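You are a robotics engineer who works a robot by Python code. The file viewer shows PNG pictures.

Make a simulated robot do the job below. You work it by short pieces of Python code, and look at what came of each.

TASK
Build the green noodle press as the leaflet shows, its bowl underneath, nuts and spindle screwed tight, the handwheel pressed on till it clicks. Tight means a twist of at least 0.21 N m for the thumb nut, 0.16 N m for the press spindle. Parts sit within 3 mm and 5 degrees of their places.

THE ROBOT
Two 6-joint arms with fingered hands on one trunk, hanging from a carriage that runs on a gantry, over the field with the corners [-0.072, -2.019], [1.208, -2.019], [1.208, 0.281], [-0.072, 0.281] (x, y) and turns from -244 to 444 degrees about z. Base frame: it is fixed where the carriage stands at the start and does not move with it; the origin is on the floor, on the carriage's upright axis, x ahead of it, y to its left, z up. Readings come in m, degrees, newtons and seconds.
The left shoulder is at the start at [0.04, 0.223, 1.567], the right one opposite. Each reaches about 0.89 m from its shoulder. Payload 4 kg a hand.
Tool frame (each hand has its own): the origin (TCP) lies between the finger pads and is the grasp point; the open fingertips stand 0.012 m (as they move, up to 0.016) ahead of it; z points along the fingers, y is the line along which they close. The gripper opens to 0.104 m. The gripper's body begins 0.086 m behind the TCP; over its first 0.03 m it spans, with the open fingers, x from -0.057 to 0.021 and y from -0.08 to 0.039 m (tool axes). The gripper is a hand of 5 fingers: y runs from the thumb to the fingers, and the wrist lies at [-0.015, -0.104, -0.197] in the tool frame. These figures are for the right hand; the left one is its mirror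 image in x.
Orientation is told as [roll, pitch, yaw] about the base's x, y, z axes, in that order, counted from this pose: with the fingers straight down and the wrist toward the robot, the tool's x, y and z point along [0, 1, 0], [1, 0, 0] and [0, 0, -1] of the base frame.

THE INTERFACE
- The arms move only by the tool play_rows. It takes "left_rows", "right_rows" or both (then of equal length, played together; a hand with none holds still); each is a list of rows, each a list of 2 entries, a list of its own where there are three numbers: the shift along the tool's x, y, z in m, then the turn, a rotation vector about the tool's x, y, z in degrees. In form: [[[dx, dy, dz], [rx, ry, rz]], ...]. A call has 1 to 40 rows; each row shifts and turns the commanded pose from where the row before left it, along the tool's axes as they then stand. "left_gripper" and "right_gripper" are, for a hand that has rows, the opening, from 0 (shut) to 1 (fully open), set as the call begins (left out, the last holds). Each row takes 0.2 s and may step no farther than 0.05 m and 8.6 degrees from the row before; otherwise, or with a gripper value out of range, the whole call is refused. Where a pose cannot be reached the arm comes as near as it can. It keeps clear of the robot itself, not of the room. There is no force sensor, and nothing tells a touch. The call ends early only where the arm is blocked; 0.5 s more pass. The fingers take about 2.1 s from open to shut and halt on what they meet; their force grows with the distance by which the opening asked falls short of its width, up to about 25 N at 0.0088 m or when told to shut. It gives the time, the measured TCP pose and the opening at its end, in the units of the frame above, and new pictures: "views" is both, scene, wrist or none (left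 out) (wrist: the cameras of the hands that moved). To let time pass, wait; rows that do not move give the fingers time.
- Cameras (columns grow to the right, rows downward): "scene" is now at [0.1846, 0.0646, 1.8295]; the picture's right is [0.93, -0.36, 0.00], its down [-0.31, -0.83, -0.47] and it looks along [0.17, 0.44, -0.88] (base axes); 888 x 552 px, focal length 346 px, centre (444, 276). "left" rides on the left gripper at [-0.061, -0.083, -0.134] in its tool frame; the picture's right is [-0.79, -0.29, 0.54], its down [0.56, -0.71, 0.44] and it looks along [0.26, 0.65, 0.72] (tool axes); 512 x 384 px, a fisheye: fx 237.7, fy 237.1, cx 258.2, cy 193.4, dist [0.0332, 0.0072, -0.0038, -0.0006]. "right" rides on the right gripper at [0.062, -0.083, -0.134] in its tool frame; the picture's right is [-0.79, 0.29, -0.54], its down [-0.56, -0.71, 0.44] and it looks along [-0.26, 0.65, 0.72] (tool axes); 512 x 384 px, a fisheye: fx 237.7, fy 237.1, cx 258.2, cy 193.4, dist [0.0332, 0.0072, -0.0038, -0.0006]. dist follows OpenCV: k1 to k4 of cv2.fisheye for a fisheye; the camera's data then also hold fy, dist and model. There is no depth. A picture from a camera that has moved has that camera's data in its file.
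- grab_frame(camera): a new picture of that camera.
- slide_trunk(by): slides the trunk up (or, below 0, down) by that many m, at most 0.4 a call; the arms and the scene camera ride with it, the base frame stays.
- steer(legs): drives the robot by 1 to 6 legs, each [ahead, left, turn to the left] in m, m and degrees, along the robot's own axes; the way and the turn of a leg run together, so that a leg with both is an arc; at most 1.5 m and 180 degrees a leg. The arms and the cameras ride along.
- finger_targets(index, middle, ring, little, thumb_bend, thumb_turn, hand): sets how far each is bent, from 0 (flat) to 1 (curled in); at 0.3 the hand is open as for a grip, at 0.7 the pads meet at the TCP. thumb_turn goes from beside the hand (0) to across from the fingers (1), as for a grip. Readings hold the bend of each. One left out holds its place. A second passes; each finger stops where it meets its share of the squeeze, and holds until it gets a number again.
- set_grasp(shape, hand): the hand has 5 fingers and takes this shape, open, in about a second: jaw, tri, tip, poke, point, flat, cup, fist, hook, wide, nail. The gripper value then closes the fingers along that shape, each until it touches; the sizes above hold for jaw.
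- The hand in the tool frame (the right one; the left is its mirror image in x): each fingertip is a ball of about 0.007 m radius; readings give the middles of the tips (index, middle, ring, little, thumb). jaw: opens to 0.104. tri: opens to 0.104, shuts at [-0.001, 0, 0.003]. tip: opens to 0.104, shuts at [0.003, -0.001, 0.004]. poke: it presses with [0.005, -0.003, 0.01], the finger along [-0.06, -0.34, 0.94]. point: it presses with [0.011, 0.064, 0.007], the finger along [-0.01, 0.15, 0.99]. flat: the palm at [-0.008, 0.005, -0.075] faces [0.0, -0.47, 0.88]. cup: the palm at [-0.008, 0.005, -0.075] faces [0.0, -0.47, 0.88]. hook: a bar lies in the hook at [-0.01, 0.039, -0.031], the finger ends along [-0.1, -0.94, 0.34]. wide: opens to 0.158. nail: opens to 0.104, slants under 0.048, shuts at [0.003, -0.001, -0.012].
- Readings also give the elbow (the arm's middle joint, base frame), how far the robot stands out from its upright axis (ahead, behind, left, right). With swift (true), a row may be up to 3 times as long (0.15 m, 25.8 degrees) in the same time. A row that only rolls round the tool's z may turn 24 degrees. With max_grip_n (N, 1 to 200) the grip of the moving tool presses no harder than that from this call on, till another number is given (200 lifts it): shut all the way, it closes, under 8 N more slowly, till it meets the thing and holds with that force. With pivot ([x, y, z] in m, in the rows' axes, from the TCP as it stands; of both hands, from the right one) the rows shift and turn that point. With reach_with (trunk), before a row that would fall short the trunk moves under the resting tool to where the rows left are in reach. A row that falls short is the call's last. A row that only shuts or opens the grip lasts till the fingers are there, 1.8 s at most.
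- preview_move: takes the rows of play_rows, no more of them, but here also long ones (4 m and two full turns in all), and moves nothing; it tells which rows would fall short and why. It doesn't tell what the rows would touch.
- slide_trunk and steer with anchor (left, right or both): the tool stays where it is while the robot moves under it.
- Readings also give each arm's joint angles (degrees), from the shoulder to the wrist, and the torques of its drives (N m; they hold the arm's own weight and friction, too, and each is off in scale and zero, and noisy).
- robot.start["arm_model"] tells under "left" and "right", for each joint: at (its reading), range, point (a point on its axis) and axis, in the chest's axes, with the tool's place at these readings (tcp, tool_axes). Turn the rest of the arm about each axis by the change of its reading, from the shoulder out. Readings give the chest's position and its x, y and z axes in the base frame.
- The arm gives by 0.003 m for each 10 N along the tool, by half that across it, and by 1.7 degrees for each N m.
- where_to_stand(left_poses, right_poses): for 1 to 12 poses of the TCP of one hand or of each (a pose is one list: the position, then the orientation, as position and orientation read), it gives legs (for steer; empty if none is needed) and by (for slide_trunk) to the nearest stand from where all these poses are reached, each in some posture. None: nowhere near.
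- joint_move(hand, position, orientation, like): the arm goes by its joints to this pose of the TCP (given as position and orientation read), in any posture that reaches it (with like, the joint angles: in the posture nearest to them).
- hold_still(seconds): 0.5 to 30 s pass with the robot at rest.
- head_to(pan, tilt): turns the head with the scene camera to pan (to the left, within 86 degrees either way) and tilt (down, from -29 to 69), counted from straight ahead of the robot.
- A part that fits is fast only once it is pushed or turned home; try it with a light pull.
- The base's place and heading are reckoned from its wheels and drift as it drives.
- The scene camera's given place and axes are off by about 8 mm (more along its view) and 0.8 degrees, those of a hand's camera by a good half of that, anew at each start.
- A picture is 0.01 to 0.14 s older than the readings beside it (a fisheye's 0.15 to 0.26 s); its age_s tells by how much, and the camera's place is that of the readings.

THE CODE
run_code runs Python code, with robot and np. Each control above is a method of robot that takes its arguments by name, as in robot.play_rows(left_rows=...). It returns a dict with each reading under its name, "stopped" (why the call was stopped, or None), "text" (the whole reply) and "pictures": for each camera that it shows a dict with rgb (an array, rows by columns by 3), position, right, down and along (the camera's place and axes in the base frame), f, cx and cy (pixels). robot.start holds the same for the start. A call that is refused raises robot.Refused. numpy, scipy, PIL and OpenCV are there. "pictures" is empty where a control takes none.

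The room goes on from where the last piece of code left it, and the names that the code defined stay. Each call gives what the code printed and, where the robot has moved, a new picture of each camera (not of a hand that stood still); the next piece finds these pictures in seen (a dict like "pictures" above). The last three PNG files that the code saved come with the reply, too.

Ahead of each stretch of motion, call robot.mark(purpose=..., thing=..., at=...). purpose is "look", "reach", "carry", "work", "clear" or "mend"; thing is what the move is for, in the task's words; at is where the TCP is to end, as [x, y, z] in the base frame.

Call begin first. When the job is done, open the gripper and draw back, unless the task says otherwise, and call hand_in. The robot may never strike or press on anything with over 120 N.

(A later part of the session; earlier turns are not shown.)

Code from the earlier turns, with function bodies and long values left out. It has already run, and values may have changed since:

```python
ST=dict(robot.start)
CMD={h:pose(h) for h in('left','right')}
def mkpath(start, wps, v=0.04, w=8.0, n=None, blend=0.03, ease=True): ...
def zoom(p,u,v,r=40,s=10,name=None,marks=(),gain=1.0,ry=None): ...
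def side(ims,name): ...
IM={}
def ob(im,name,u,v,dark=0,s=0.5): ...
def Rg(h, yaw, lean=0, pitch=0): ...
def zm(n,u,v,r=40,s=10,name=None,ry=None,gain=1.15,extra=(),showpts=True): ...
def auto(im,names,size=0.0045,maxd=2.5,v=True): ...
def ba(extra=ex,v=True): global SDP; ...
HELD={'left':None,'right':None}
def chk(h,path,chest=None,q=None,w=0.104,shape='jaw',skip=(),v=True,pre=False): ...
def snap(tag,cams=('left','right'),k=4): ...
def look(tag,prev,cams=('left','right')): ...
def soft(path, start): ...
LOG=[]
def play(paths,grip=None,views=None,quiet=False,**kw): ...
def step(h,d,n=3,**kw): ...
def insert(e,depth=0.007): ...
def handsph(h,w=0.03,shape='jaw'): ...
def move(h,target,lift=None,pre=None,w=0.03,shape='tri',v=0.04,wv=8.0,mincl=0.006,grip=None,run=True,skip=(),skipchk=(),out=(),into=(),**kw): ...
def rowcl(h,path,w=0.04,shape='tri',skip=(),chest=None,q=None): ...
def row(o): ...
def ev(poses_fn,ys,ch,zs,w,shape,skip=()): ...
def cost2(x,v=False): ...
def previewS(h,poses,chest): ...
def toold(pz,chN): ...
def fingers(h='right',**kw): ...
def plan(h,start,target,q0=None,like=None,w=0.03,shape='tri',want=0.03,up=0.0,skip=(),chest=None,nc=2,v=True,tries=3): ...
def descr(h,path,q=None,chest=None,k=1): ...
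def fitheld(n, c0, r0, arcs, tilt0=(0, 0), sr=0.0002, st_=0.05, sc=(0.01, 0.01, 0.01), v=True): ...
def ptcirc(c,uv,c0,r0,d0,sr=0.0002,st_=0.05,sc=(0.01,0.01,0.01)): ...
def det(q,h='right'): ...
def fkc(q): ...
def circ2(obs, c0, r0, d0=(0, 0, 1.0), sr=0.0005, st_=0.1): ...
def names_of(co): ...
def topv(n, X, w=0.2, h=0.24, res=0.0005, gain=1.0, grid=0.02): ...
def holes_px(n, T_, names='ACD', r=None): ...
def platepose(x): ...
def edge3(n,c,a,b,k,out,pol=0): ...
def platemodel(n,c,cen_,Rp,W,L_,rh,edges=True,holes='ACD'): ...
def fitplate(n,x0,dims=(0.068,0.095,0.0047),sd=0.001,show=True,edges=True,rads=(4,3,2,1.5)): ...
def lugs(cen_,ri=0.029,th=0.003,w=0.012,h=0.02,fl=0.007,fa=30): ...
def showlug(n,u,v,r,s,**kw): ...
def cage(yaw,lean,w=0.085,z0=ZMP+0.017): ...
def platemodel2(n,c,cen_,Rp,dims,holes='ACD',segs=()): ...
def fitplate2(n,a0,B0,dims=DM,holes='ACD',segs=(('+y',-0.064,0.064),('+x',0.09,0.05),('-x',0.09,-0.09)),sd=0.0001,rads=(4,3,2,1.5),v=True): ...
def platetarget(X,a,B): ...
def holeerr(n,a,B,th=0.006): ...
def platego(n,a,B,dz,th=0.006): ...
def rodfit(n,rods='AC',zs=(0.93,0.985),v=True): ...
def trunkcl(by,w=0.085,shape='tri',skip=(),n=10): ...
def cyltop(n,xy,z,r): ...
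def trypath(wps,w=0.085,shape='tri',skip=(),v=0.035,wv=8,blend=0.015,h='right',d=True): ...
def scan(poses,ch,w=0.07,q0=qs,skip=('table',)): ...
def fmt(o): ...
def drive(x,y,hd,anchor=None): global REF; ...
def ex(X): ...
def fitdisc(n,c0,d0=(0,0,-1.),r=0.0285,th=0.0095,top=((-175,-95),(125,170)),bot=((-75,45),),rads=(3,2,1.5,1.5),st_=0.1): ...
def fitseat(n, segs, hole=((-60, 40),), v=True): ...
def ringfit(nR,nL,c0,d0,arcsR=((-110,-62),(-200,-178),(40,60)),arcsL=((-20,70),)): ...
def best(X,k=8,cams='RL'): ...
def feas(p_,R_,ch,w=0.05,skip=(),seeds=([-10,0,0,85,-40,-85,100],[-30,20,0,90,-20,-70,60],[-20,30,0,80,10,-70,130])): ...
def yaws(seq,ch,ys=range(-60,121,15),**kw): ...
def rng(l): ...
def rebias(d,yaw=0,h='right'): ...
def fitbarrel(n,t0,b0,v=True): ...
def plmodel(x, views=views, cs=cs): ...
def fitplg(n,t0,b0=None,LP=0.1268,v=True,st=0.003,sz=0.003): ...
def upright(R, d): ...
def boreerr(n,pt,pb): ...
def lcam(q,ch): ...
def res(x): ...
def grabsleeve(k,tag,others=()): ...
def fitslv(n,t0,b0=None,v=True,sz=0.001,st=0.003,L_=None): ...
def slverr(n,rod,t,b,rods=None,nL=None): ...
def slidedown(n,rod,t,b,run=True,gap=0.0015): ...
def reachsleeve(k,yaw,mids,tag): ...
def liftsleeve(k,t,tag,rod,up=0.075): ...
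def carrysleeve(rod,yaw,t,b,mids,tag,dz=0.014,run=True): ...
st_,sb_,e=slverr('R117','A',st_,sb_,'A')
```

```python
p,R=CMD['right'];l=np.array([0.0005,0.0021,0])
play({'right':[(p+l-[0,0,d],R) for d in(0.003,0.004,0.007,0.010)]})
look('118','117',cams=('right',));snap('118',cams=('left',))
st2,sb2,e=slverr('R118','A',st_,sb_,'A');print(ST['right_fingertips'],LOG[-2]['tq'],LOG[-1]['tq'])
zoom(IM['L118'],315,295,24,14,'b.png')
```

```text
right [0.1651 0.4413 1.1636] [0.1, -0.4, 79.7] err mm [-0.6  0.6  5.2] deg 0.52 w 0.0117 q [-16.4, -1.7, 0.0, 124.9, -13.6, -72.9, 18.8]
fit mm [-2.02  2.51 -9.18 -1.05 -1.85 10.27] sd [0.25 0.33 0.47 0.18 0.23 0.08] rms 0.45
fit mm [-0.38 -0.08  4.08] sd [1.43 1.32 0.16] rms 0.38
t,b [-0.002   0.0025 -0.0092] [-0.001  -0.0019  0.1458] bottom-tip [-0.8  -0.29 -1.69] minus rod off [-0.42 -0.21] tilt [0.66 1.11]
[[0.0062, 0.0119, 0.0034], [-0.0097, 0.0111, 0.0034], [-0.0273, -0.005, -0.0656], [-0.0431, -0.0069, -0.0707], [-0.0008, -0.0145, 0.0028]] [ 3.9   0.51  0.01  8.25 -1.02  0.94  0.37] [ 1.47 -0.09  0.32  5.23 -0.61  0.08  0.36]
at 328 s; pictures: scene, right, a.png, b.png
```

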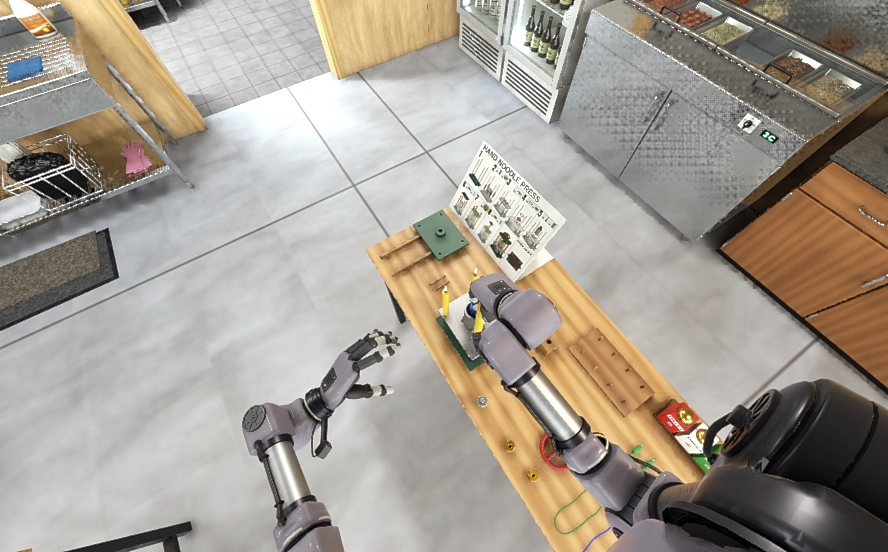

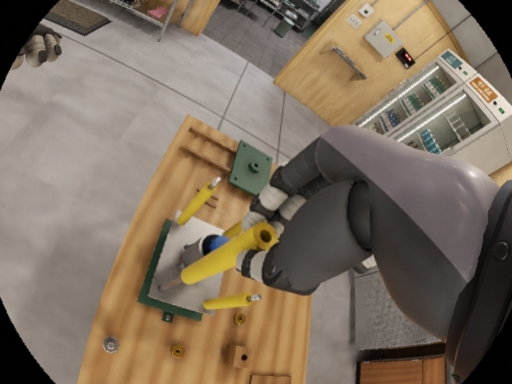

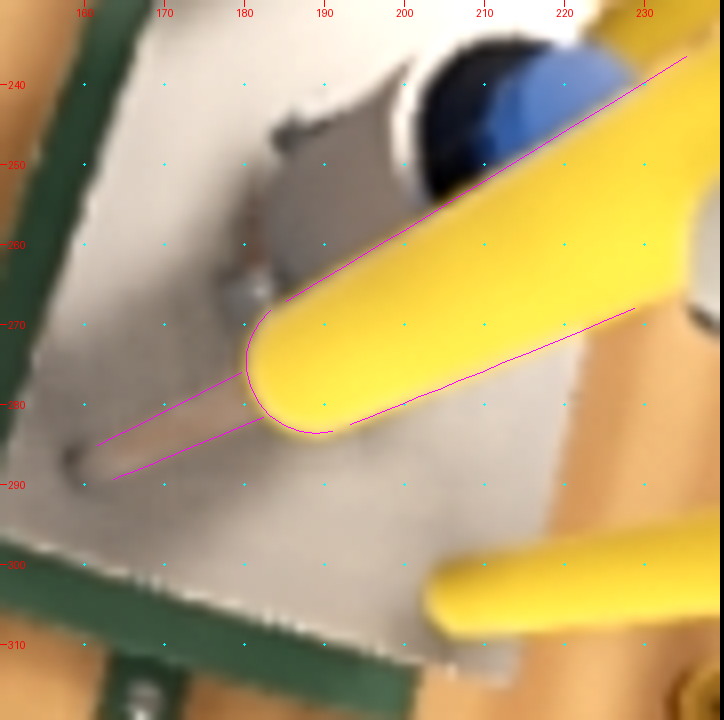

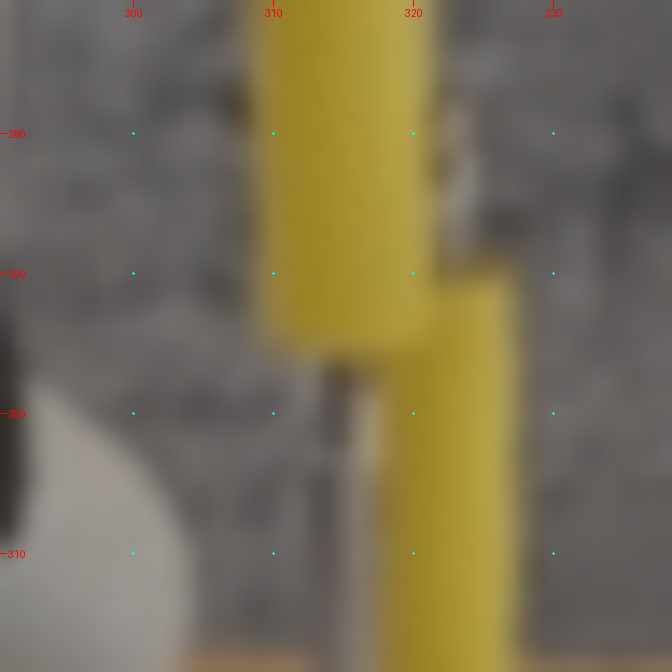

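```python
import matplotlib;matplotlib.use('Agg');import matplotlib.pyplot as plt
fig,ax=plt.subplots(2,2,figsize=(12,8))
us=np.arange(300,335)
for n,v0,v1,a in [('L118',283,289,ax[0,0]),('L118',272,277,ax[0,1]),('L109',296,302,ax[1,0]),('L109',305,316,ax[1,1])]:
    im=IM[n]['rgb'].astype(float)[v0:v1,300:335].mean(0)
    if n=='L109':
        for m in ('L106','L107','L108','L110','L111'): im=im+IM[m]['rgb'].astype(float)[v0:v1,300:335].mean(0)
        im/=6
    for k,c in enumerate('rgb'): a.plot(us,im[:,k],c+'.-')
    a.set_title(f'{n} {v0}-{v1}');a.grid();a.set_xticks(us[::2])
plt.tight_layout();plt.savefig('a.png')
side([zoom(IM['L112'],315,300,16,14,gain=1.6),zoom(IM['L113'],315,300,16,14,gain=1.6),zoom(IM['L118'],315,300,16,14,gain=1.6)],'b.png')
```

```text
Traceback (most recent call last):
  File "code238", line 2, in <module>
    import matplotlib;matplotlib.use('Agg');import matplotlib.pyplot as plt
    ^^^^^^^^^^^^^^^^^
ModuleNotFoundError: No module named 'matplotlib'
at 328 s; pictures: none, as the robot has not moved
```

```python
def prof(ns,v0,v1,u0=304,u1=326):
    im=np.mean([IM[m]['rgb'].astype(float)[v0:v1,u0:u1].mean(0) for m in ns],0);return im
print('u   ',np.arange(304,326))
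for v0,v1 in[(283,288),(272,277),(250,260)]:
    im=prof(['L118'],v0,v1);print('slv',v0,(im[:,0]-im[:,2]).round().astype(int))
for v0,v1 in[(296,302),(305,316),(322,332)]:
    im=prof(['L106','L107','L108','L109','L110','L111'],v0,v1);print('rod',v0,im.mean(1).round().astype(int),(im[:,0]-im[:,2]).round().astype(int))
side([zoom(IM['L109'],315,300,16,14,gain=1.6),zoom(IM['L113'],315,300,16,14,gain=1.6),zoom(IM['L118'],315,300,16,14,gain=1.6)],'b.png')
```

```text
u    [304 305 306 307 308 309 310 311 312 313 314 315 316 317 318 319 320 321 322 323 324 325]
slv 283 [  4   4   5  12  28  56  86 106 116 118 119 118 116 114 112 109  99  78  49  25  13   8]
slv 272 [  2   2   5  15  37  68  95 111 117 118 118 117 114 112 109 104  90  64  35  15   5   3]
slv 250 [  4   8  20  43  72  96 110 116 117 116 113 109 106 103  98  85  62  36  17   8   6   5]
rod 296 [ 95  94  95  98  97  95  96 105 123 126 106 108 133 127 104  95  90  86  96 111 112 105] [ 5  5  5  5  5  5  5  5  6  8 11 14 15 14 11  9 10 11 12 10  9  7]
rod 305 [113 100  98  98  94  92  95  99  97  90  92 108 120 112  98  93  90  85  95 111 109  99] [ 9  7  6  6  6  5  6  6  8  9 10  9  8  8  7  7  9 11 12 12 10  8]
rod 322 [120 120 120 121 121 122 123 123 118 103  95 104 117 124 129 129 115  89  84 102 118 126] [78 80 80 81 81 81 79 73 61 43 26 20 26 42 59 66 58 41 30 34 49 66]
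at 328 s; pictures: b.png
```

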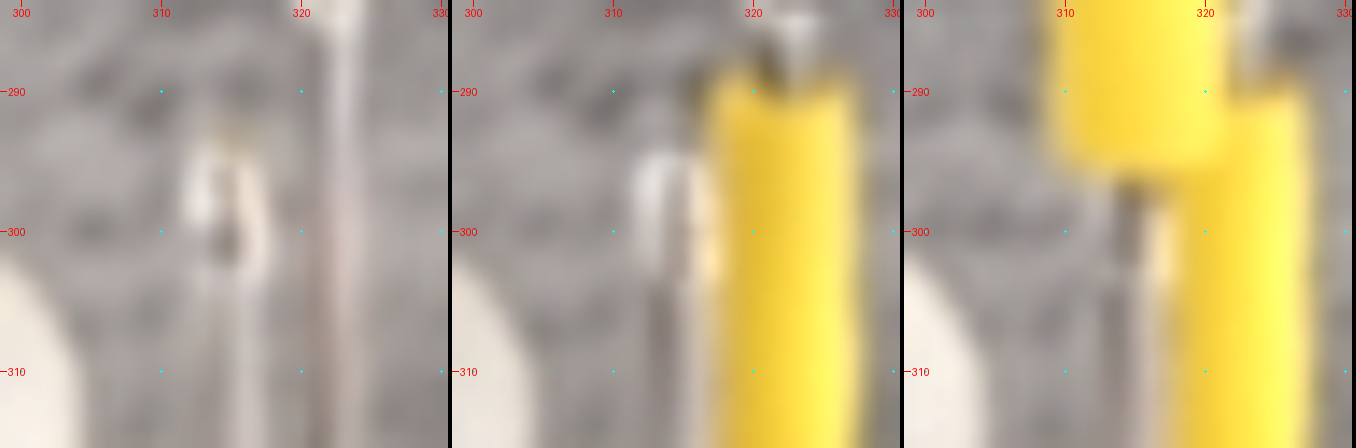

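```python
p,R=CMD['right'];l=np.array([0.0003,0.0006,0])
play({'right':[(p+[0,0,0.005],R),(p+l+[0,0,0.0075],R)]})
look('119','118',cams=('right',));snap('119',cams=('left',))
st2,sb2,e=slverr('R119','A',st2,sb2,'A');print(ST['right_fingertips'],LOG[-2]['tq'],LOG[-1]['tq'])
def lcen(n,v0,v1):
    y=prof([n],v0,v1,300,330);y=y[:,0]-y[:,2];h=(y.max()+y[:4].mean())/2;i=np.where(y>h)[0];a,b=i[0],i[-1]
    return 300+((a-(y[a]-h)/(y[a]-y[a-1]))+(b+(y[b]-h)/(y[b]-y[b+1])))/2
for n in('L116','L117','L118','L119'): a,b=lcen(n,279,284),lcen(n,255,260);print(n,round(a,2),round(b,2),'at tip',round(a+(a-b)*13/24,2))
zoom(IM['L119'],315,295,24,14,'b.png')
```

```text
right [0.1659 0.4409 1.1663] [0.0, -0.3, 79.7] err mm [-0.1 -0.4  0.4] deg 0.50 w 0.0116 q [-16.1, -1.6, 0.0, 125.6, -13.4, -74.2, 18.6]
fit mm [-0.96  1.65 -9.23 -2.24  0.37 10.18] sd [0.25 0.33 0.47 0.19 0.24 0.08] rms 0.51
fit mm [-0.29  0.18  4.02] sd [1.45 1.35 0.17] rms 0.3
t,b [-0.001   0.0017 -0.0092] [-0.0022  0.0004  0.1458] bottom-tip [1.   0.59 1.6 ] minus rod off [1.29 0.4 ] tilt [-0.4   0.32]
[[0.0066, 0.0134, 0.0039], [-0.0097, 0.0111, 0.0034], [-0.0273, -0.005, -0.0656], [-0.0431, -0.0069, -0.0707], [0.0012, -0.0147, 0.0031]] [ 1.47 -0.09  0.32  5.23 -0.61  0.08  0.36] [ 4.78  1.07  0.26  7.57 -0.99  0.78  0.36]
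L116 314.77 313.73 at tip 315.34
L117 316.13 315.18 at tip 316.64
L118 315.27 314.07 at tip 315.92
L119 314.82 313.87 at tip 315.33
at 329 s; pictures: scene, right, a.png, b.png
```

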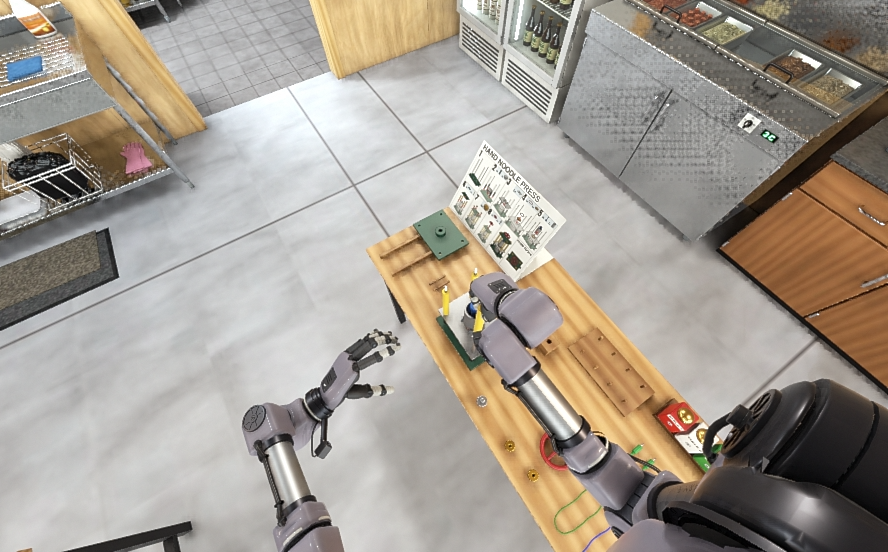

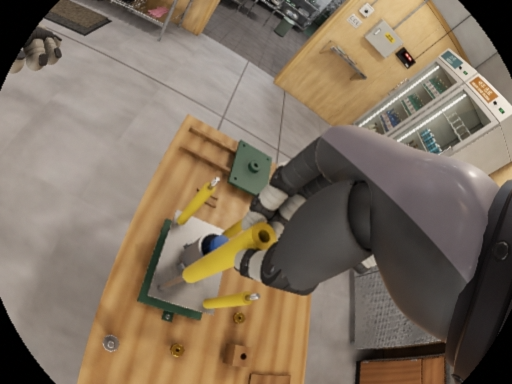

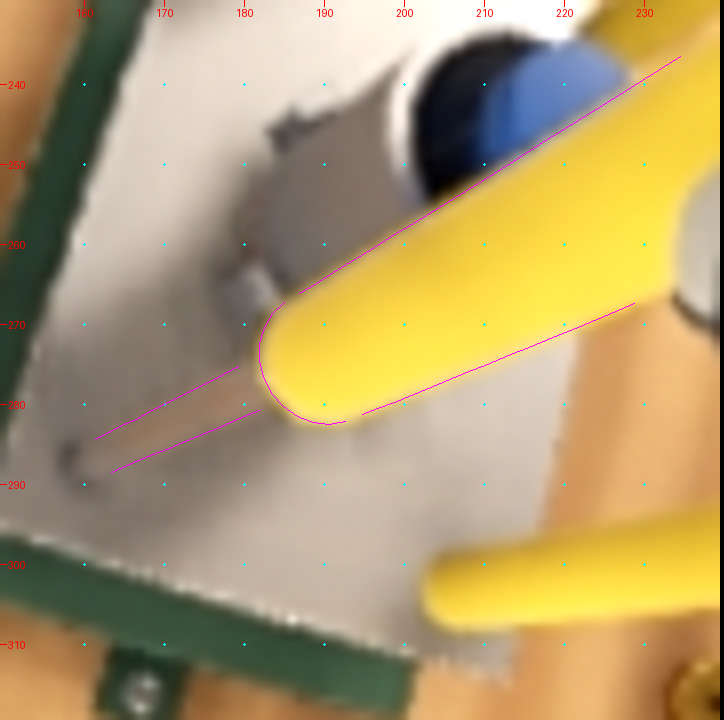

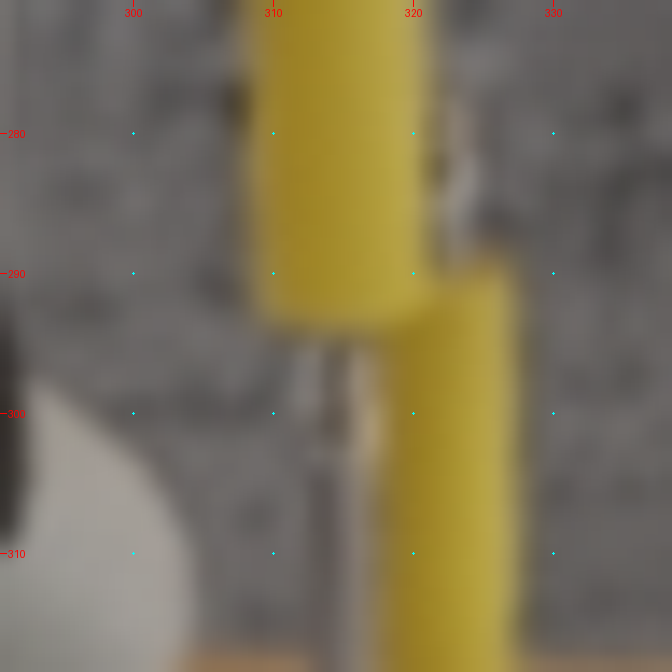

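```python
step('right',[-0.0009,0.0002,-0.0022],n=1)
look('120','119',cams=('right',));snap('120',cams=('left',))
st2,sb2,e=slverr('R120','A',st2,sb2,'A');print(ST['right_fingertips'],LOG[-2]['tq'],LOG[-1]['tq'])
for n in('L120',): a,b=lcen(n,279,284),lcen(n,255,260);print(n,round(a,2),round(b,2),'at tip',round(a+(a-b)*13/24,2))
zoom(IM['L120'],315,295,24,14,'b.png')
```

```text
right [0.1674 0.4409 1.1651] [0.0, -0.3, 79.7] err mm [ 2.3 -0.6  1.4] deg 0.50 w 0.0116 q [-16.3, -1.4, 0.0, 125.4, -13.3, -73.8, 18.8]
fit mm [-0.93  1.66 -9.3  -1.84  0.47 10.2 ] sd [0.25 0.33 0.47 0.18 0.23 0.08] rms 0.41
fit mm [-0.04  0.    4.01] sd [1.43 1.33 0.16] rms 0.17
t,b [-0.0009  0.0017 -0.0093] [-0.0018  0.0005  0.1457] bottom-tip [0.87 1.53 0.24] minus rod off [0.91 1.52] tilt [-0.23  0.22]
[[0.0066, 0.0134, 0.0039], [-0.0097, 0.0111, 0.0034], [-0.0273, -0.005, -0.0656], [-0.0431, -0.0069, -0.0707], [0.0012, -0.0147, 0.0031]] [ 4.78  1.07  0.26  7.57 -0.99  0.78  0.36] [ 3.76  0.98 -0.33  7.81 -1.02  1.    0.41]
L120 314.0 313.41 at tip 314.32
at 329 s; pictures: scene, a.png, b.png
```

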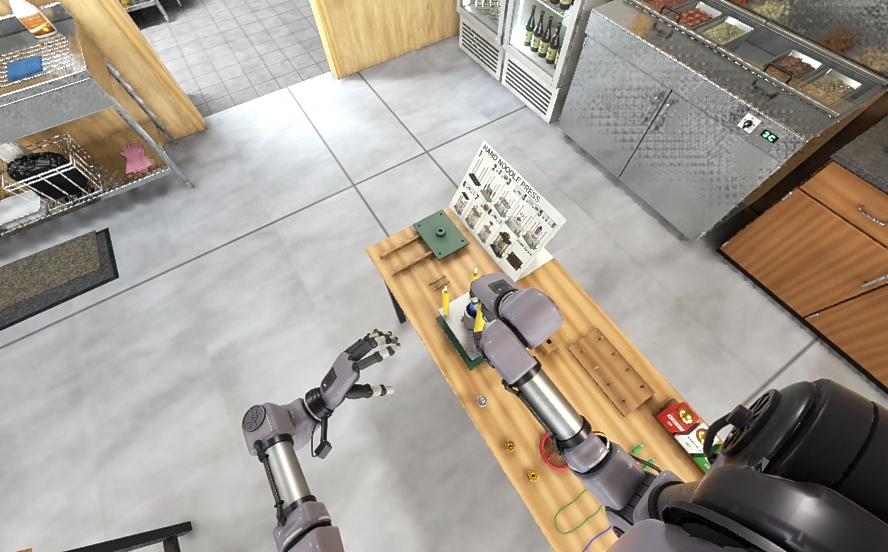

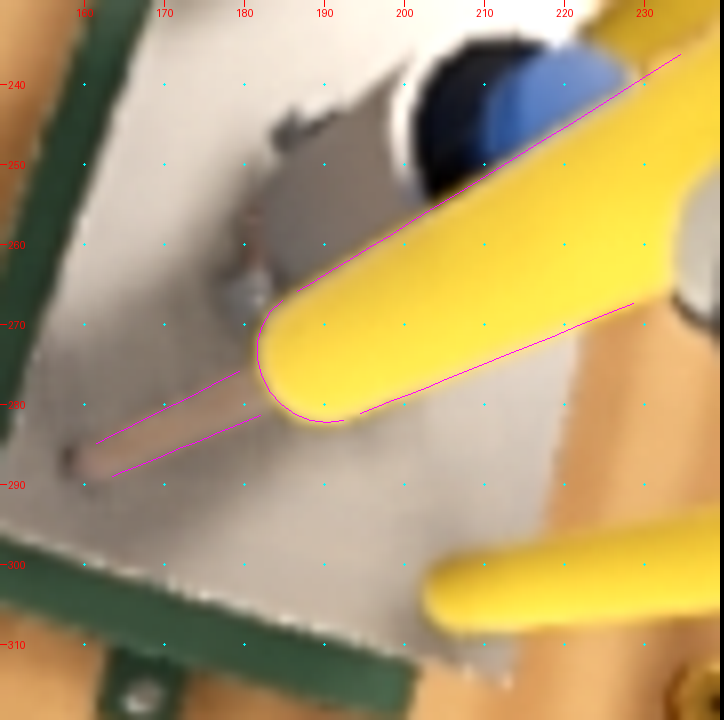

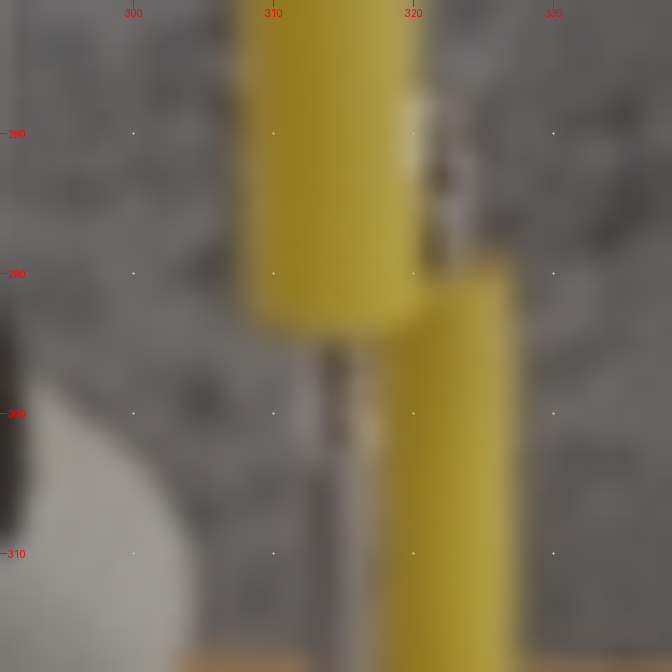

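```python
p,R=CMD['right']
play({'right':[(p-[0,0,d],R) for d in(0.002,0.0045,0.007)]})
look('121','120',cams=('right',));snap('121',cams=('left',))
st2,sb2,e=slverr('R121','A',st2,sb2,'A');print(ST['right_fingertips'],LOG[-2]['tq'],LOG[-1]['tq'])
for n in('L121',): a,b=lcen(n,279,284),lcen(n,255,260);print(n,round(a,2),round(b,2),'at tip',round(a+(a-b)*13/24,2))
zoom(IM['L121'],315,295,24,14,'b.png')
```

```text
right [0.1666 0.4401 1.1574] [0.0, -0.2, 79.7] err mm [ 1.5 -1.4  0.7] deg 0.57 w 0.0118 q [-16.6, -1.2, 0.0, 124.1, -13.3, -72.3, 19.3]
fit mm [-0.9   1.59 -9.38 -1.89  0.39 10.19] sd [0.25 0.33 0.47 0.18 0.24 0.08] rms 0.37
fit mm [-0.03  0.05  4.  ] sd [1.44 1.34 0.16] rms 0.35
t,b [-0.0009  0.0016 -0.0094] [-0.0019  0.0004  0.1456] bottom-tip [ 1.42  0.8  -7.29] minus rod off [1.45 0.74] tilt [-0.31  0.31]
[[0.0066, 0.0134, 0.0039], [-0.0097, 0.0118, 0.0029], [-0.0273, -0.005, -0.0656], [-0.0431, -0.0069, -0.0707], [0.0012, -0.0147, 0.0031]] [ 3.76  0.98 -0.33  7.81 -1.02  1.    0.41] [ 4.63  1.74 -0.96  8.1  -0.99  0.9   0.33]
L121 314.81 313.88 at tip 315.32
at 330 s; pictures: scene, right, a.png, b.png
```

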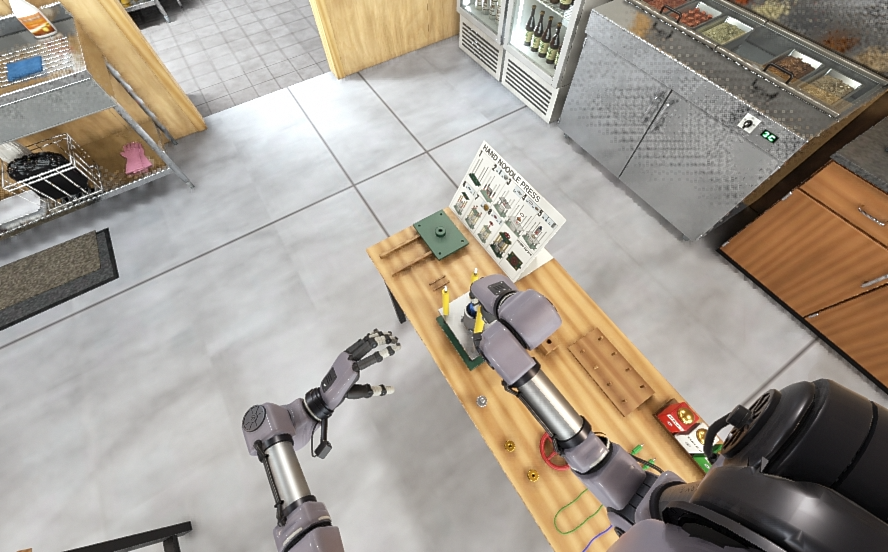

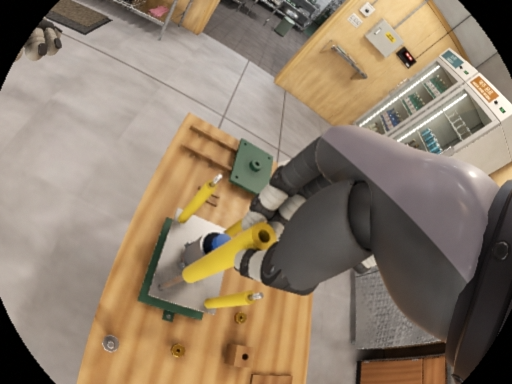

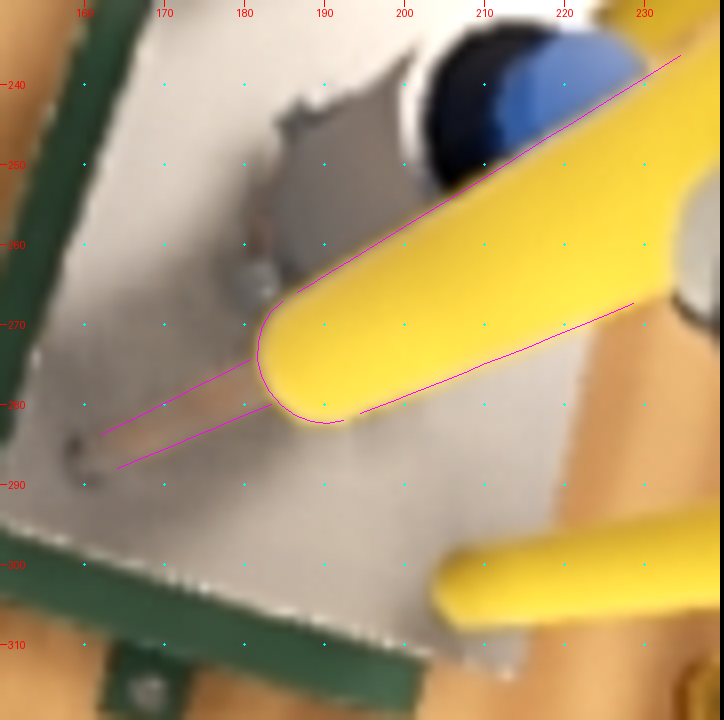

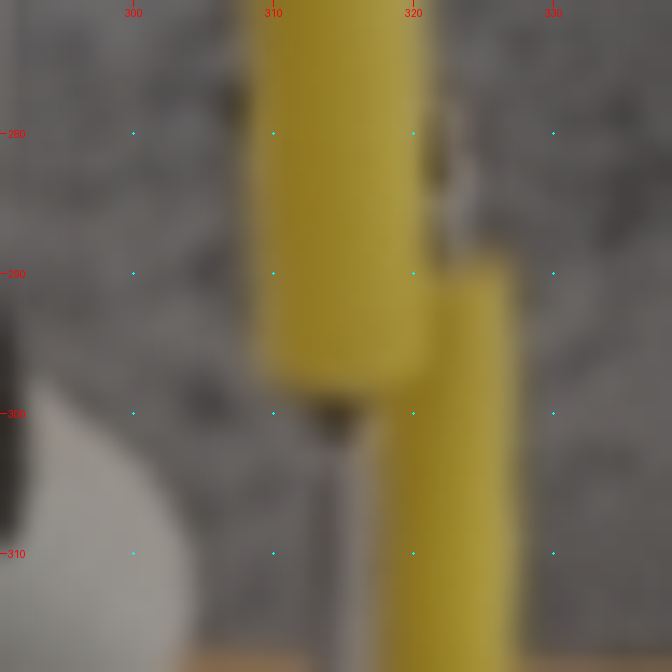

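```python
p,R=CMD['right']
play({'right':[(p+np.array([0.0004,-0.0004,0])*min(1,d/0.02)-[0,0,d],R) for d in(0.003,0.009,0.017,0.026,0.033,0.036)]},max_grip_n=5)
look('122','121',cams=('right',))
st2,sb2,e=slverr('R122','A',st2,sb2,'A');print(ST['right_fingertips'],LOG[-2]['tq'],LOG[-1]['tq'])
```

```text
right [0.1658 0.4405 1.1218] [0.0, -0.3, 79.7] err mm [ 0.3 -0.6  1.1] deg 0.50 w 0.0102 q [-17.8, -1.6, 0.0, 118.2, -14.2, -65.3, 20.9]
fit mm [-3.59  3.32 -9.52 -7.93  6.55 10.75] sd [0.52 0.73 0.49 0.2  0.26 0.09] rms 0.61
fit mm [-0.57 -0.13  4.13] sd [1.43 1.32 0.15] rms 0.6
t,b [-0.0036  0.0033 -0.0095] [-0.0079  0.0066  0.1454] bottom-tip [  6.89   6.48 -42.59] minus rod off [7.46 6.6 ] tilt [-1.79 -1.18]
[[0.007, 0.0123, 0.0047], [-0.0103, 0.0116, 0.0042], [-0.0276, -0.0053, -0.065], [-0.0423, -0.0081, -0.0686], [-0.0013, -0.0147, 0.0031]] [ 4.63  1.74 -0.96  8.1  -0.99  0.9   0.33] [ 3.56  1.77 -0.21  7.88 -1.07  0.85  0.39]
at 332 s; pictures: scene, right, a.png
```

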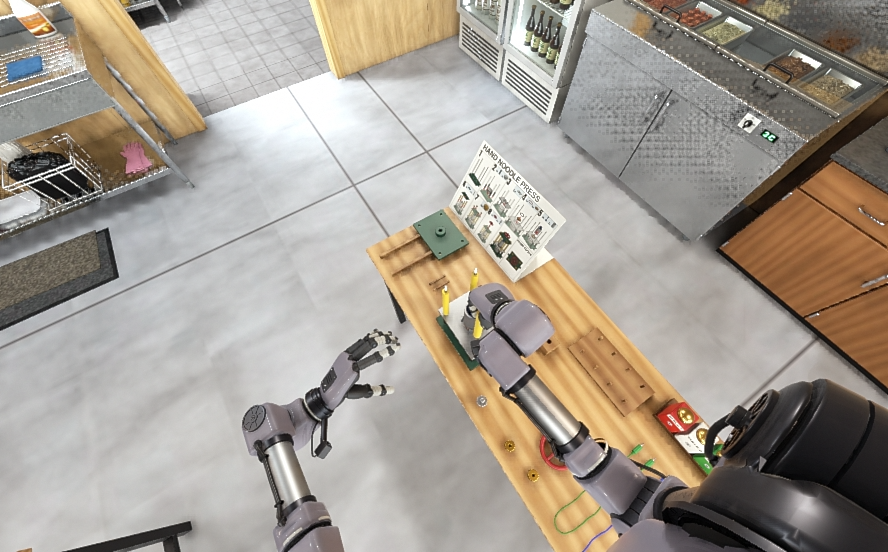

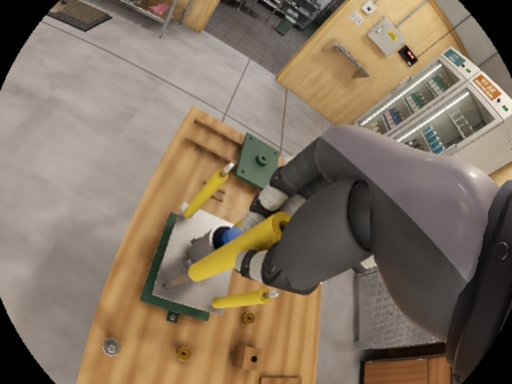

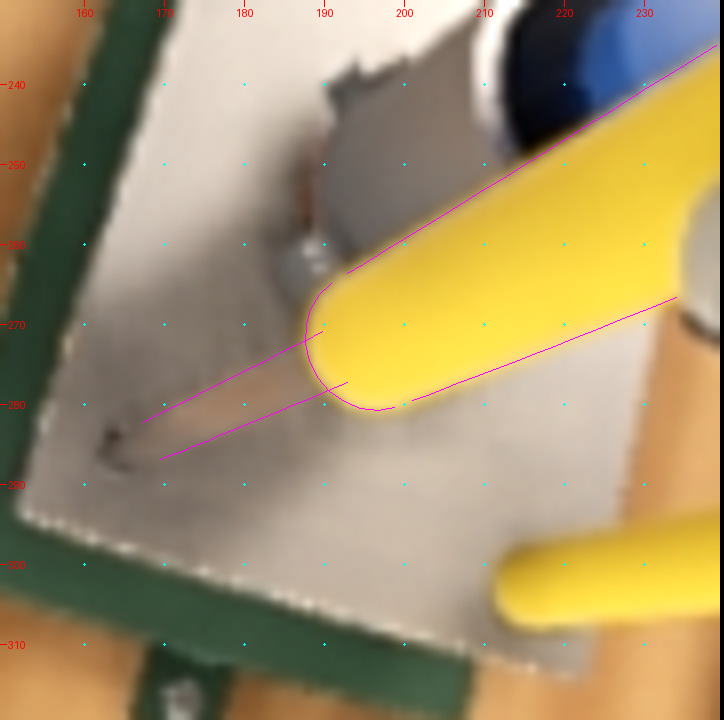

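```python
snap('122',cams=('left',))
side([zoom(IM['L121'],315,265,30,6,gain=1.5,ry=70),zoom(IM['L122'],315,265,30,6,gain=1.5,ry=70),zoom(IM['R122'],260,235,50,8,gain=1.3)],'b.png')
for n in('L121','L122'):
    y=IM[n]['rgb'].astype(float)[285:325,310:313].mean(1);print(n,(y[:,0]-y[:,2]).round().astype(int))
```

```text
L121 [102 101 100  99  98  97  96  96  95  95  93  88  76  56  33  17   9   7   6   6   6   5   6   7   7   7   6   7   6   6   7  13  25  43  58  64  66
  68  68  69]
L122 [100 100  98  98  98  98  97  97  96  96  95  94  94  93  93  92  92  92  91  87  78  60  37  18   9   6   5   5   5   5   6  12  26  44  59  66  68
  68  69  70]
at 332 s; pictures: b.png
```

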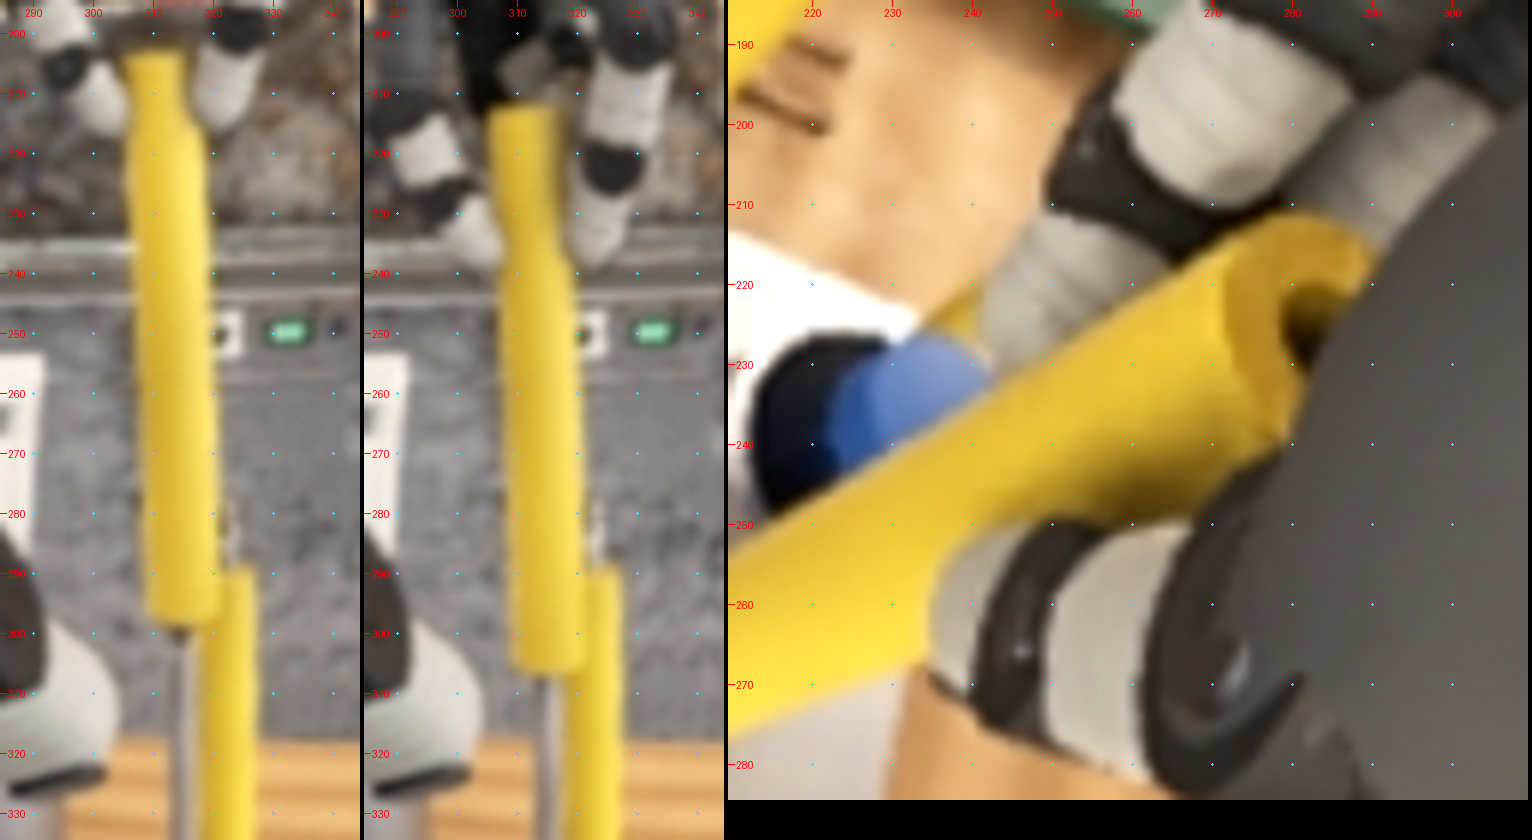

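```python
def lbot(n):
    y=IM[n]['rgb'].astype(float)[285:384,309:313].mean(1);y=y[:,0]-y[:,2];return y.round().astype(int)
p,R=CMD['right']
play({'right':[(p-[0,0,d],R) for d in(0.003,0.009,0.015)]})
look('123','122',cams=('right',));snap('123',cams=('left',))
print(ST['right_fingertips'],LOG[-2]['tq'],LOG[-1]['tq'])
side([zoom(IM['L122'],315,275,30,6,gain=1.5,ry=70),zoom(IM['L123'],315,275,30,6,gain=1.5,ry=70),zoom(IM['R123'],260,235,50,8,gain=1.3)],'b.png')
```

```text
right [0.1634 0.4415 1.1069] [0.0, -0.3, 79.7] err mm [-2.1  0.4  1.2] deg 0.50 w 0.0105 q [-18.1, -1.5, 0.0, 115.5, -14.4, -62.5, 21.7]
[[0.0074, 0.0132, 0.0038], [-0.0103, 0.0116, 0.0042], [-0.0276, -0.0053, -0.065], [-0.0423, -0.0081, -0.0686], [-0.0003, -0.0154, 0.003]] [ 3.56  1.77 -0.21  7.88 -1.07  0.85  0.39] [ 3.73  1.24 -0.11  8.3  -1.1   0.87  0.39]
at 333 s; pictures: scene, right, b.png
```

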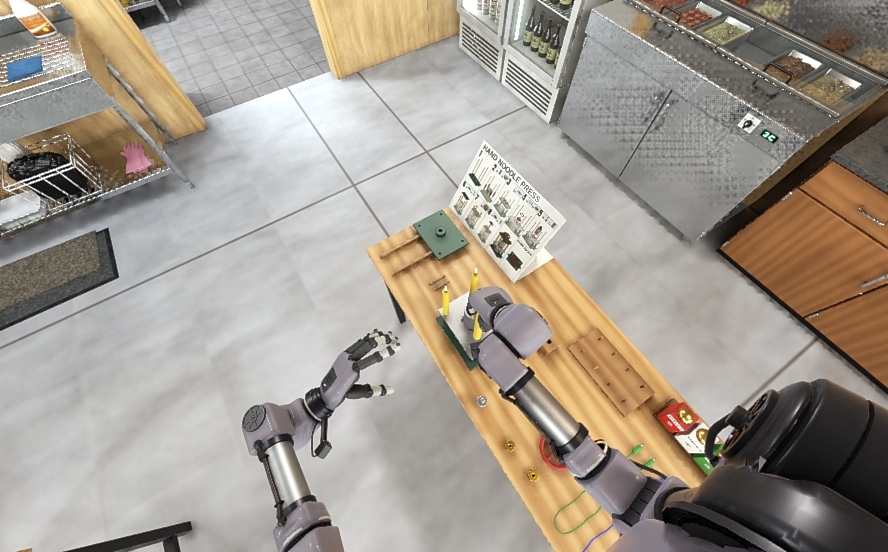

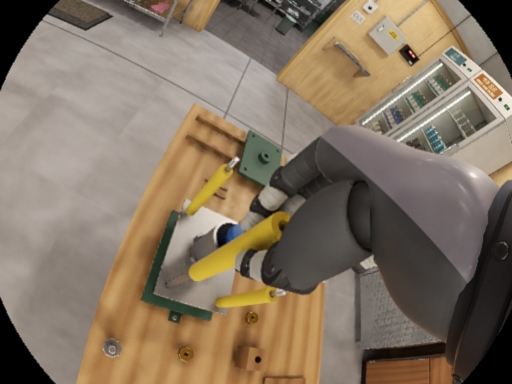

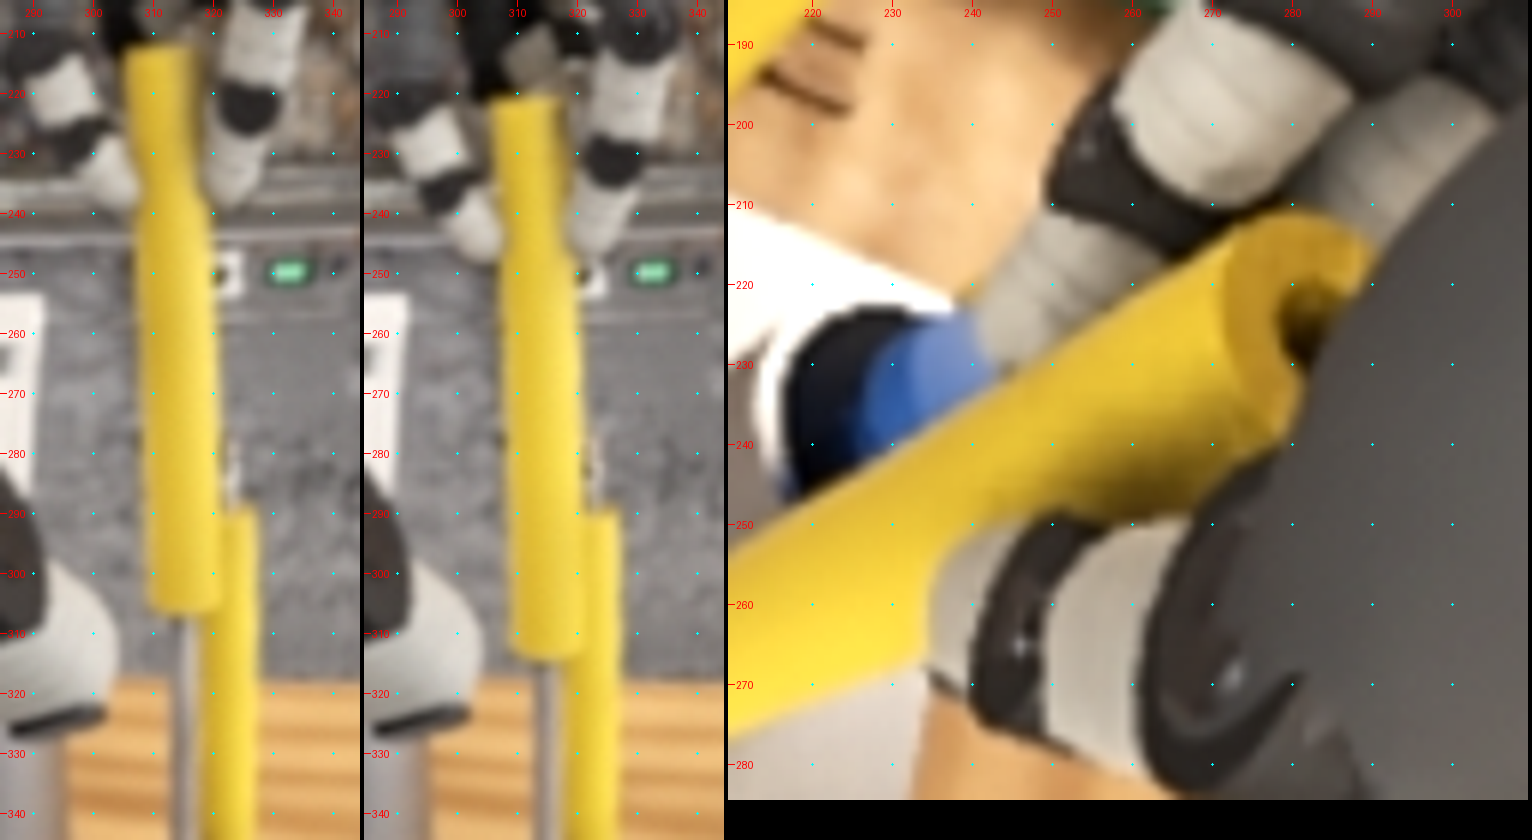

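```python
p,R=CMD['right'];HELD['right']=None
path=soft(mkpath(CMD['right'],[(p+[0.0005,0,-0.142],R)],0.02,8),CMD['right'])
c=chk('right',path,w=0.02,shape='tri',pre=True,skip=('A',));c2=chk('right',path[-1:],q=c['Q'][-1],w=0.045,shape='tri',skip=('A',));assert c['ok'] and c['cl']>0.008
play({'right':path})
look('124','123',cams=('right',));snap('124',cams=('left',))
print(ST['right_fingertips'],LOG[-2]['tq'],LOG[-1]['tq'])
side([zoom(IM['L124'],315,320,40,6,gain=1.5,ry=63),zoom(IM['R124'],230,250,70,5,gain=1.3)],'b.png')
```

```text
chk right n 10 err 0.0000 margin 21 step 5 clear 0.031 yB row 9 end [-15.  -1.   0.  84. -22. -35.  33.]  | every row is in reach
chk right n 1 err 0.0000 margin 22 step 0 clear 0.027 barrel row 0 end [-15.  -1.   0.  84. -22. -35.  33.] 
right [0.166  0.4407 0.9659] [0.0, -0.4, 79.7] err mm [-0.  -0.4  2.2] deg 0.45 w 0.011 q [-14.9, -0.4, 0.0, 84.7, -21.0, -36.0, 33.0]
 big R124 gA [0.9 0.5]
[[0.0074, 0.0132, 0.0038], [-0.0103, 0.0116, 0.0042], [-0.0276, -0.0053, -0.065], [-0.0423, -0.0081, -0.0686], [0.0003, -0.0143, 0.0029]] [ 3.73  1.24 -0.11  8.3  -1.1   0.87  0.39] [ 2.51 -0.33  0.17  6.34 -0.79  0.51  0.4 ]
at 335 s; pictures: scene, right, b.png
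```

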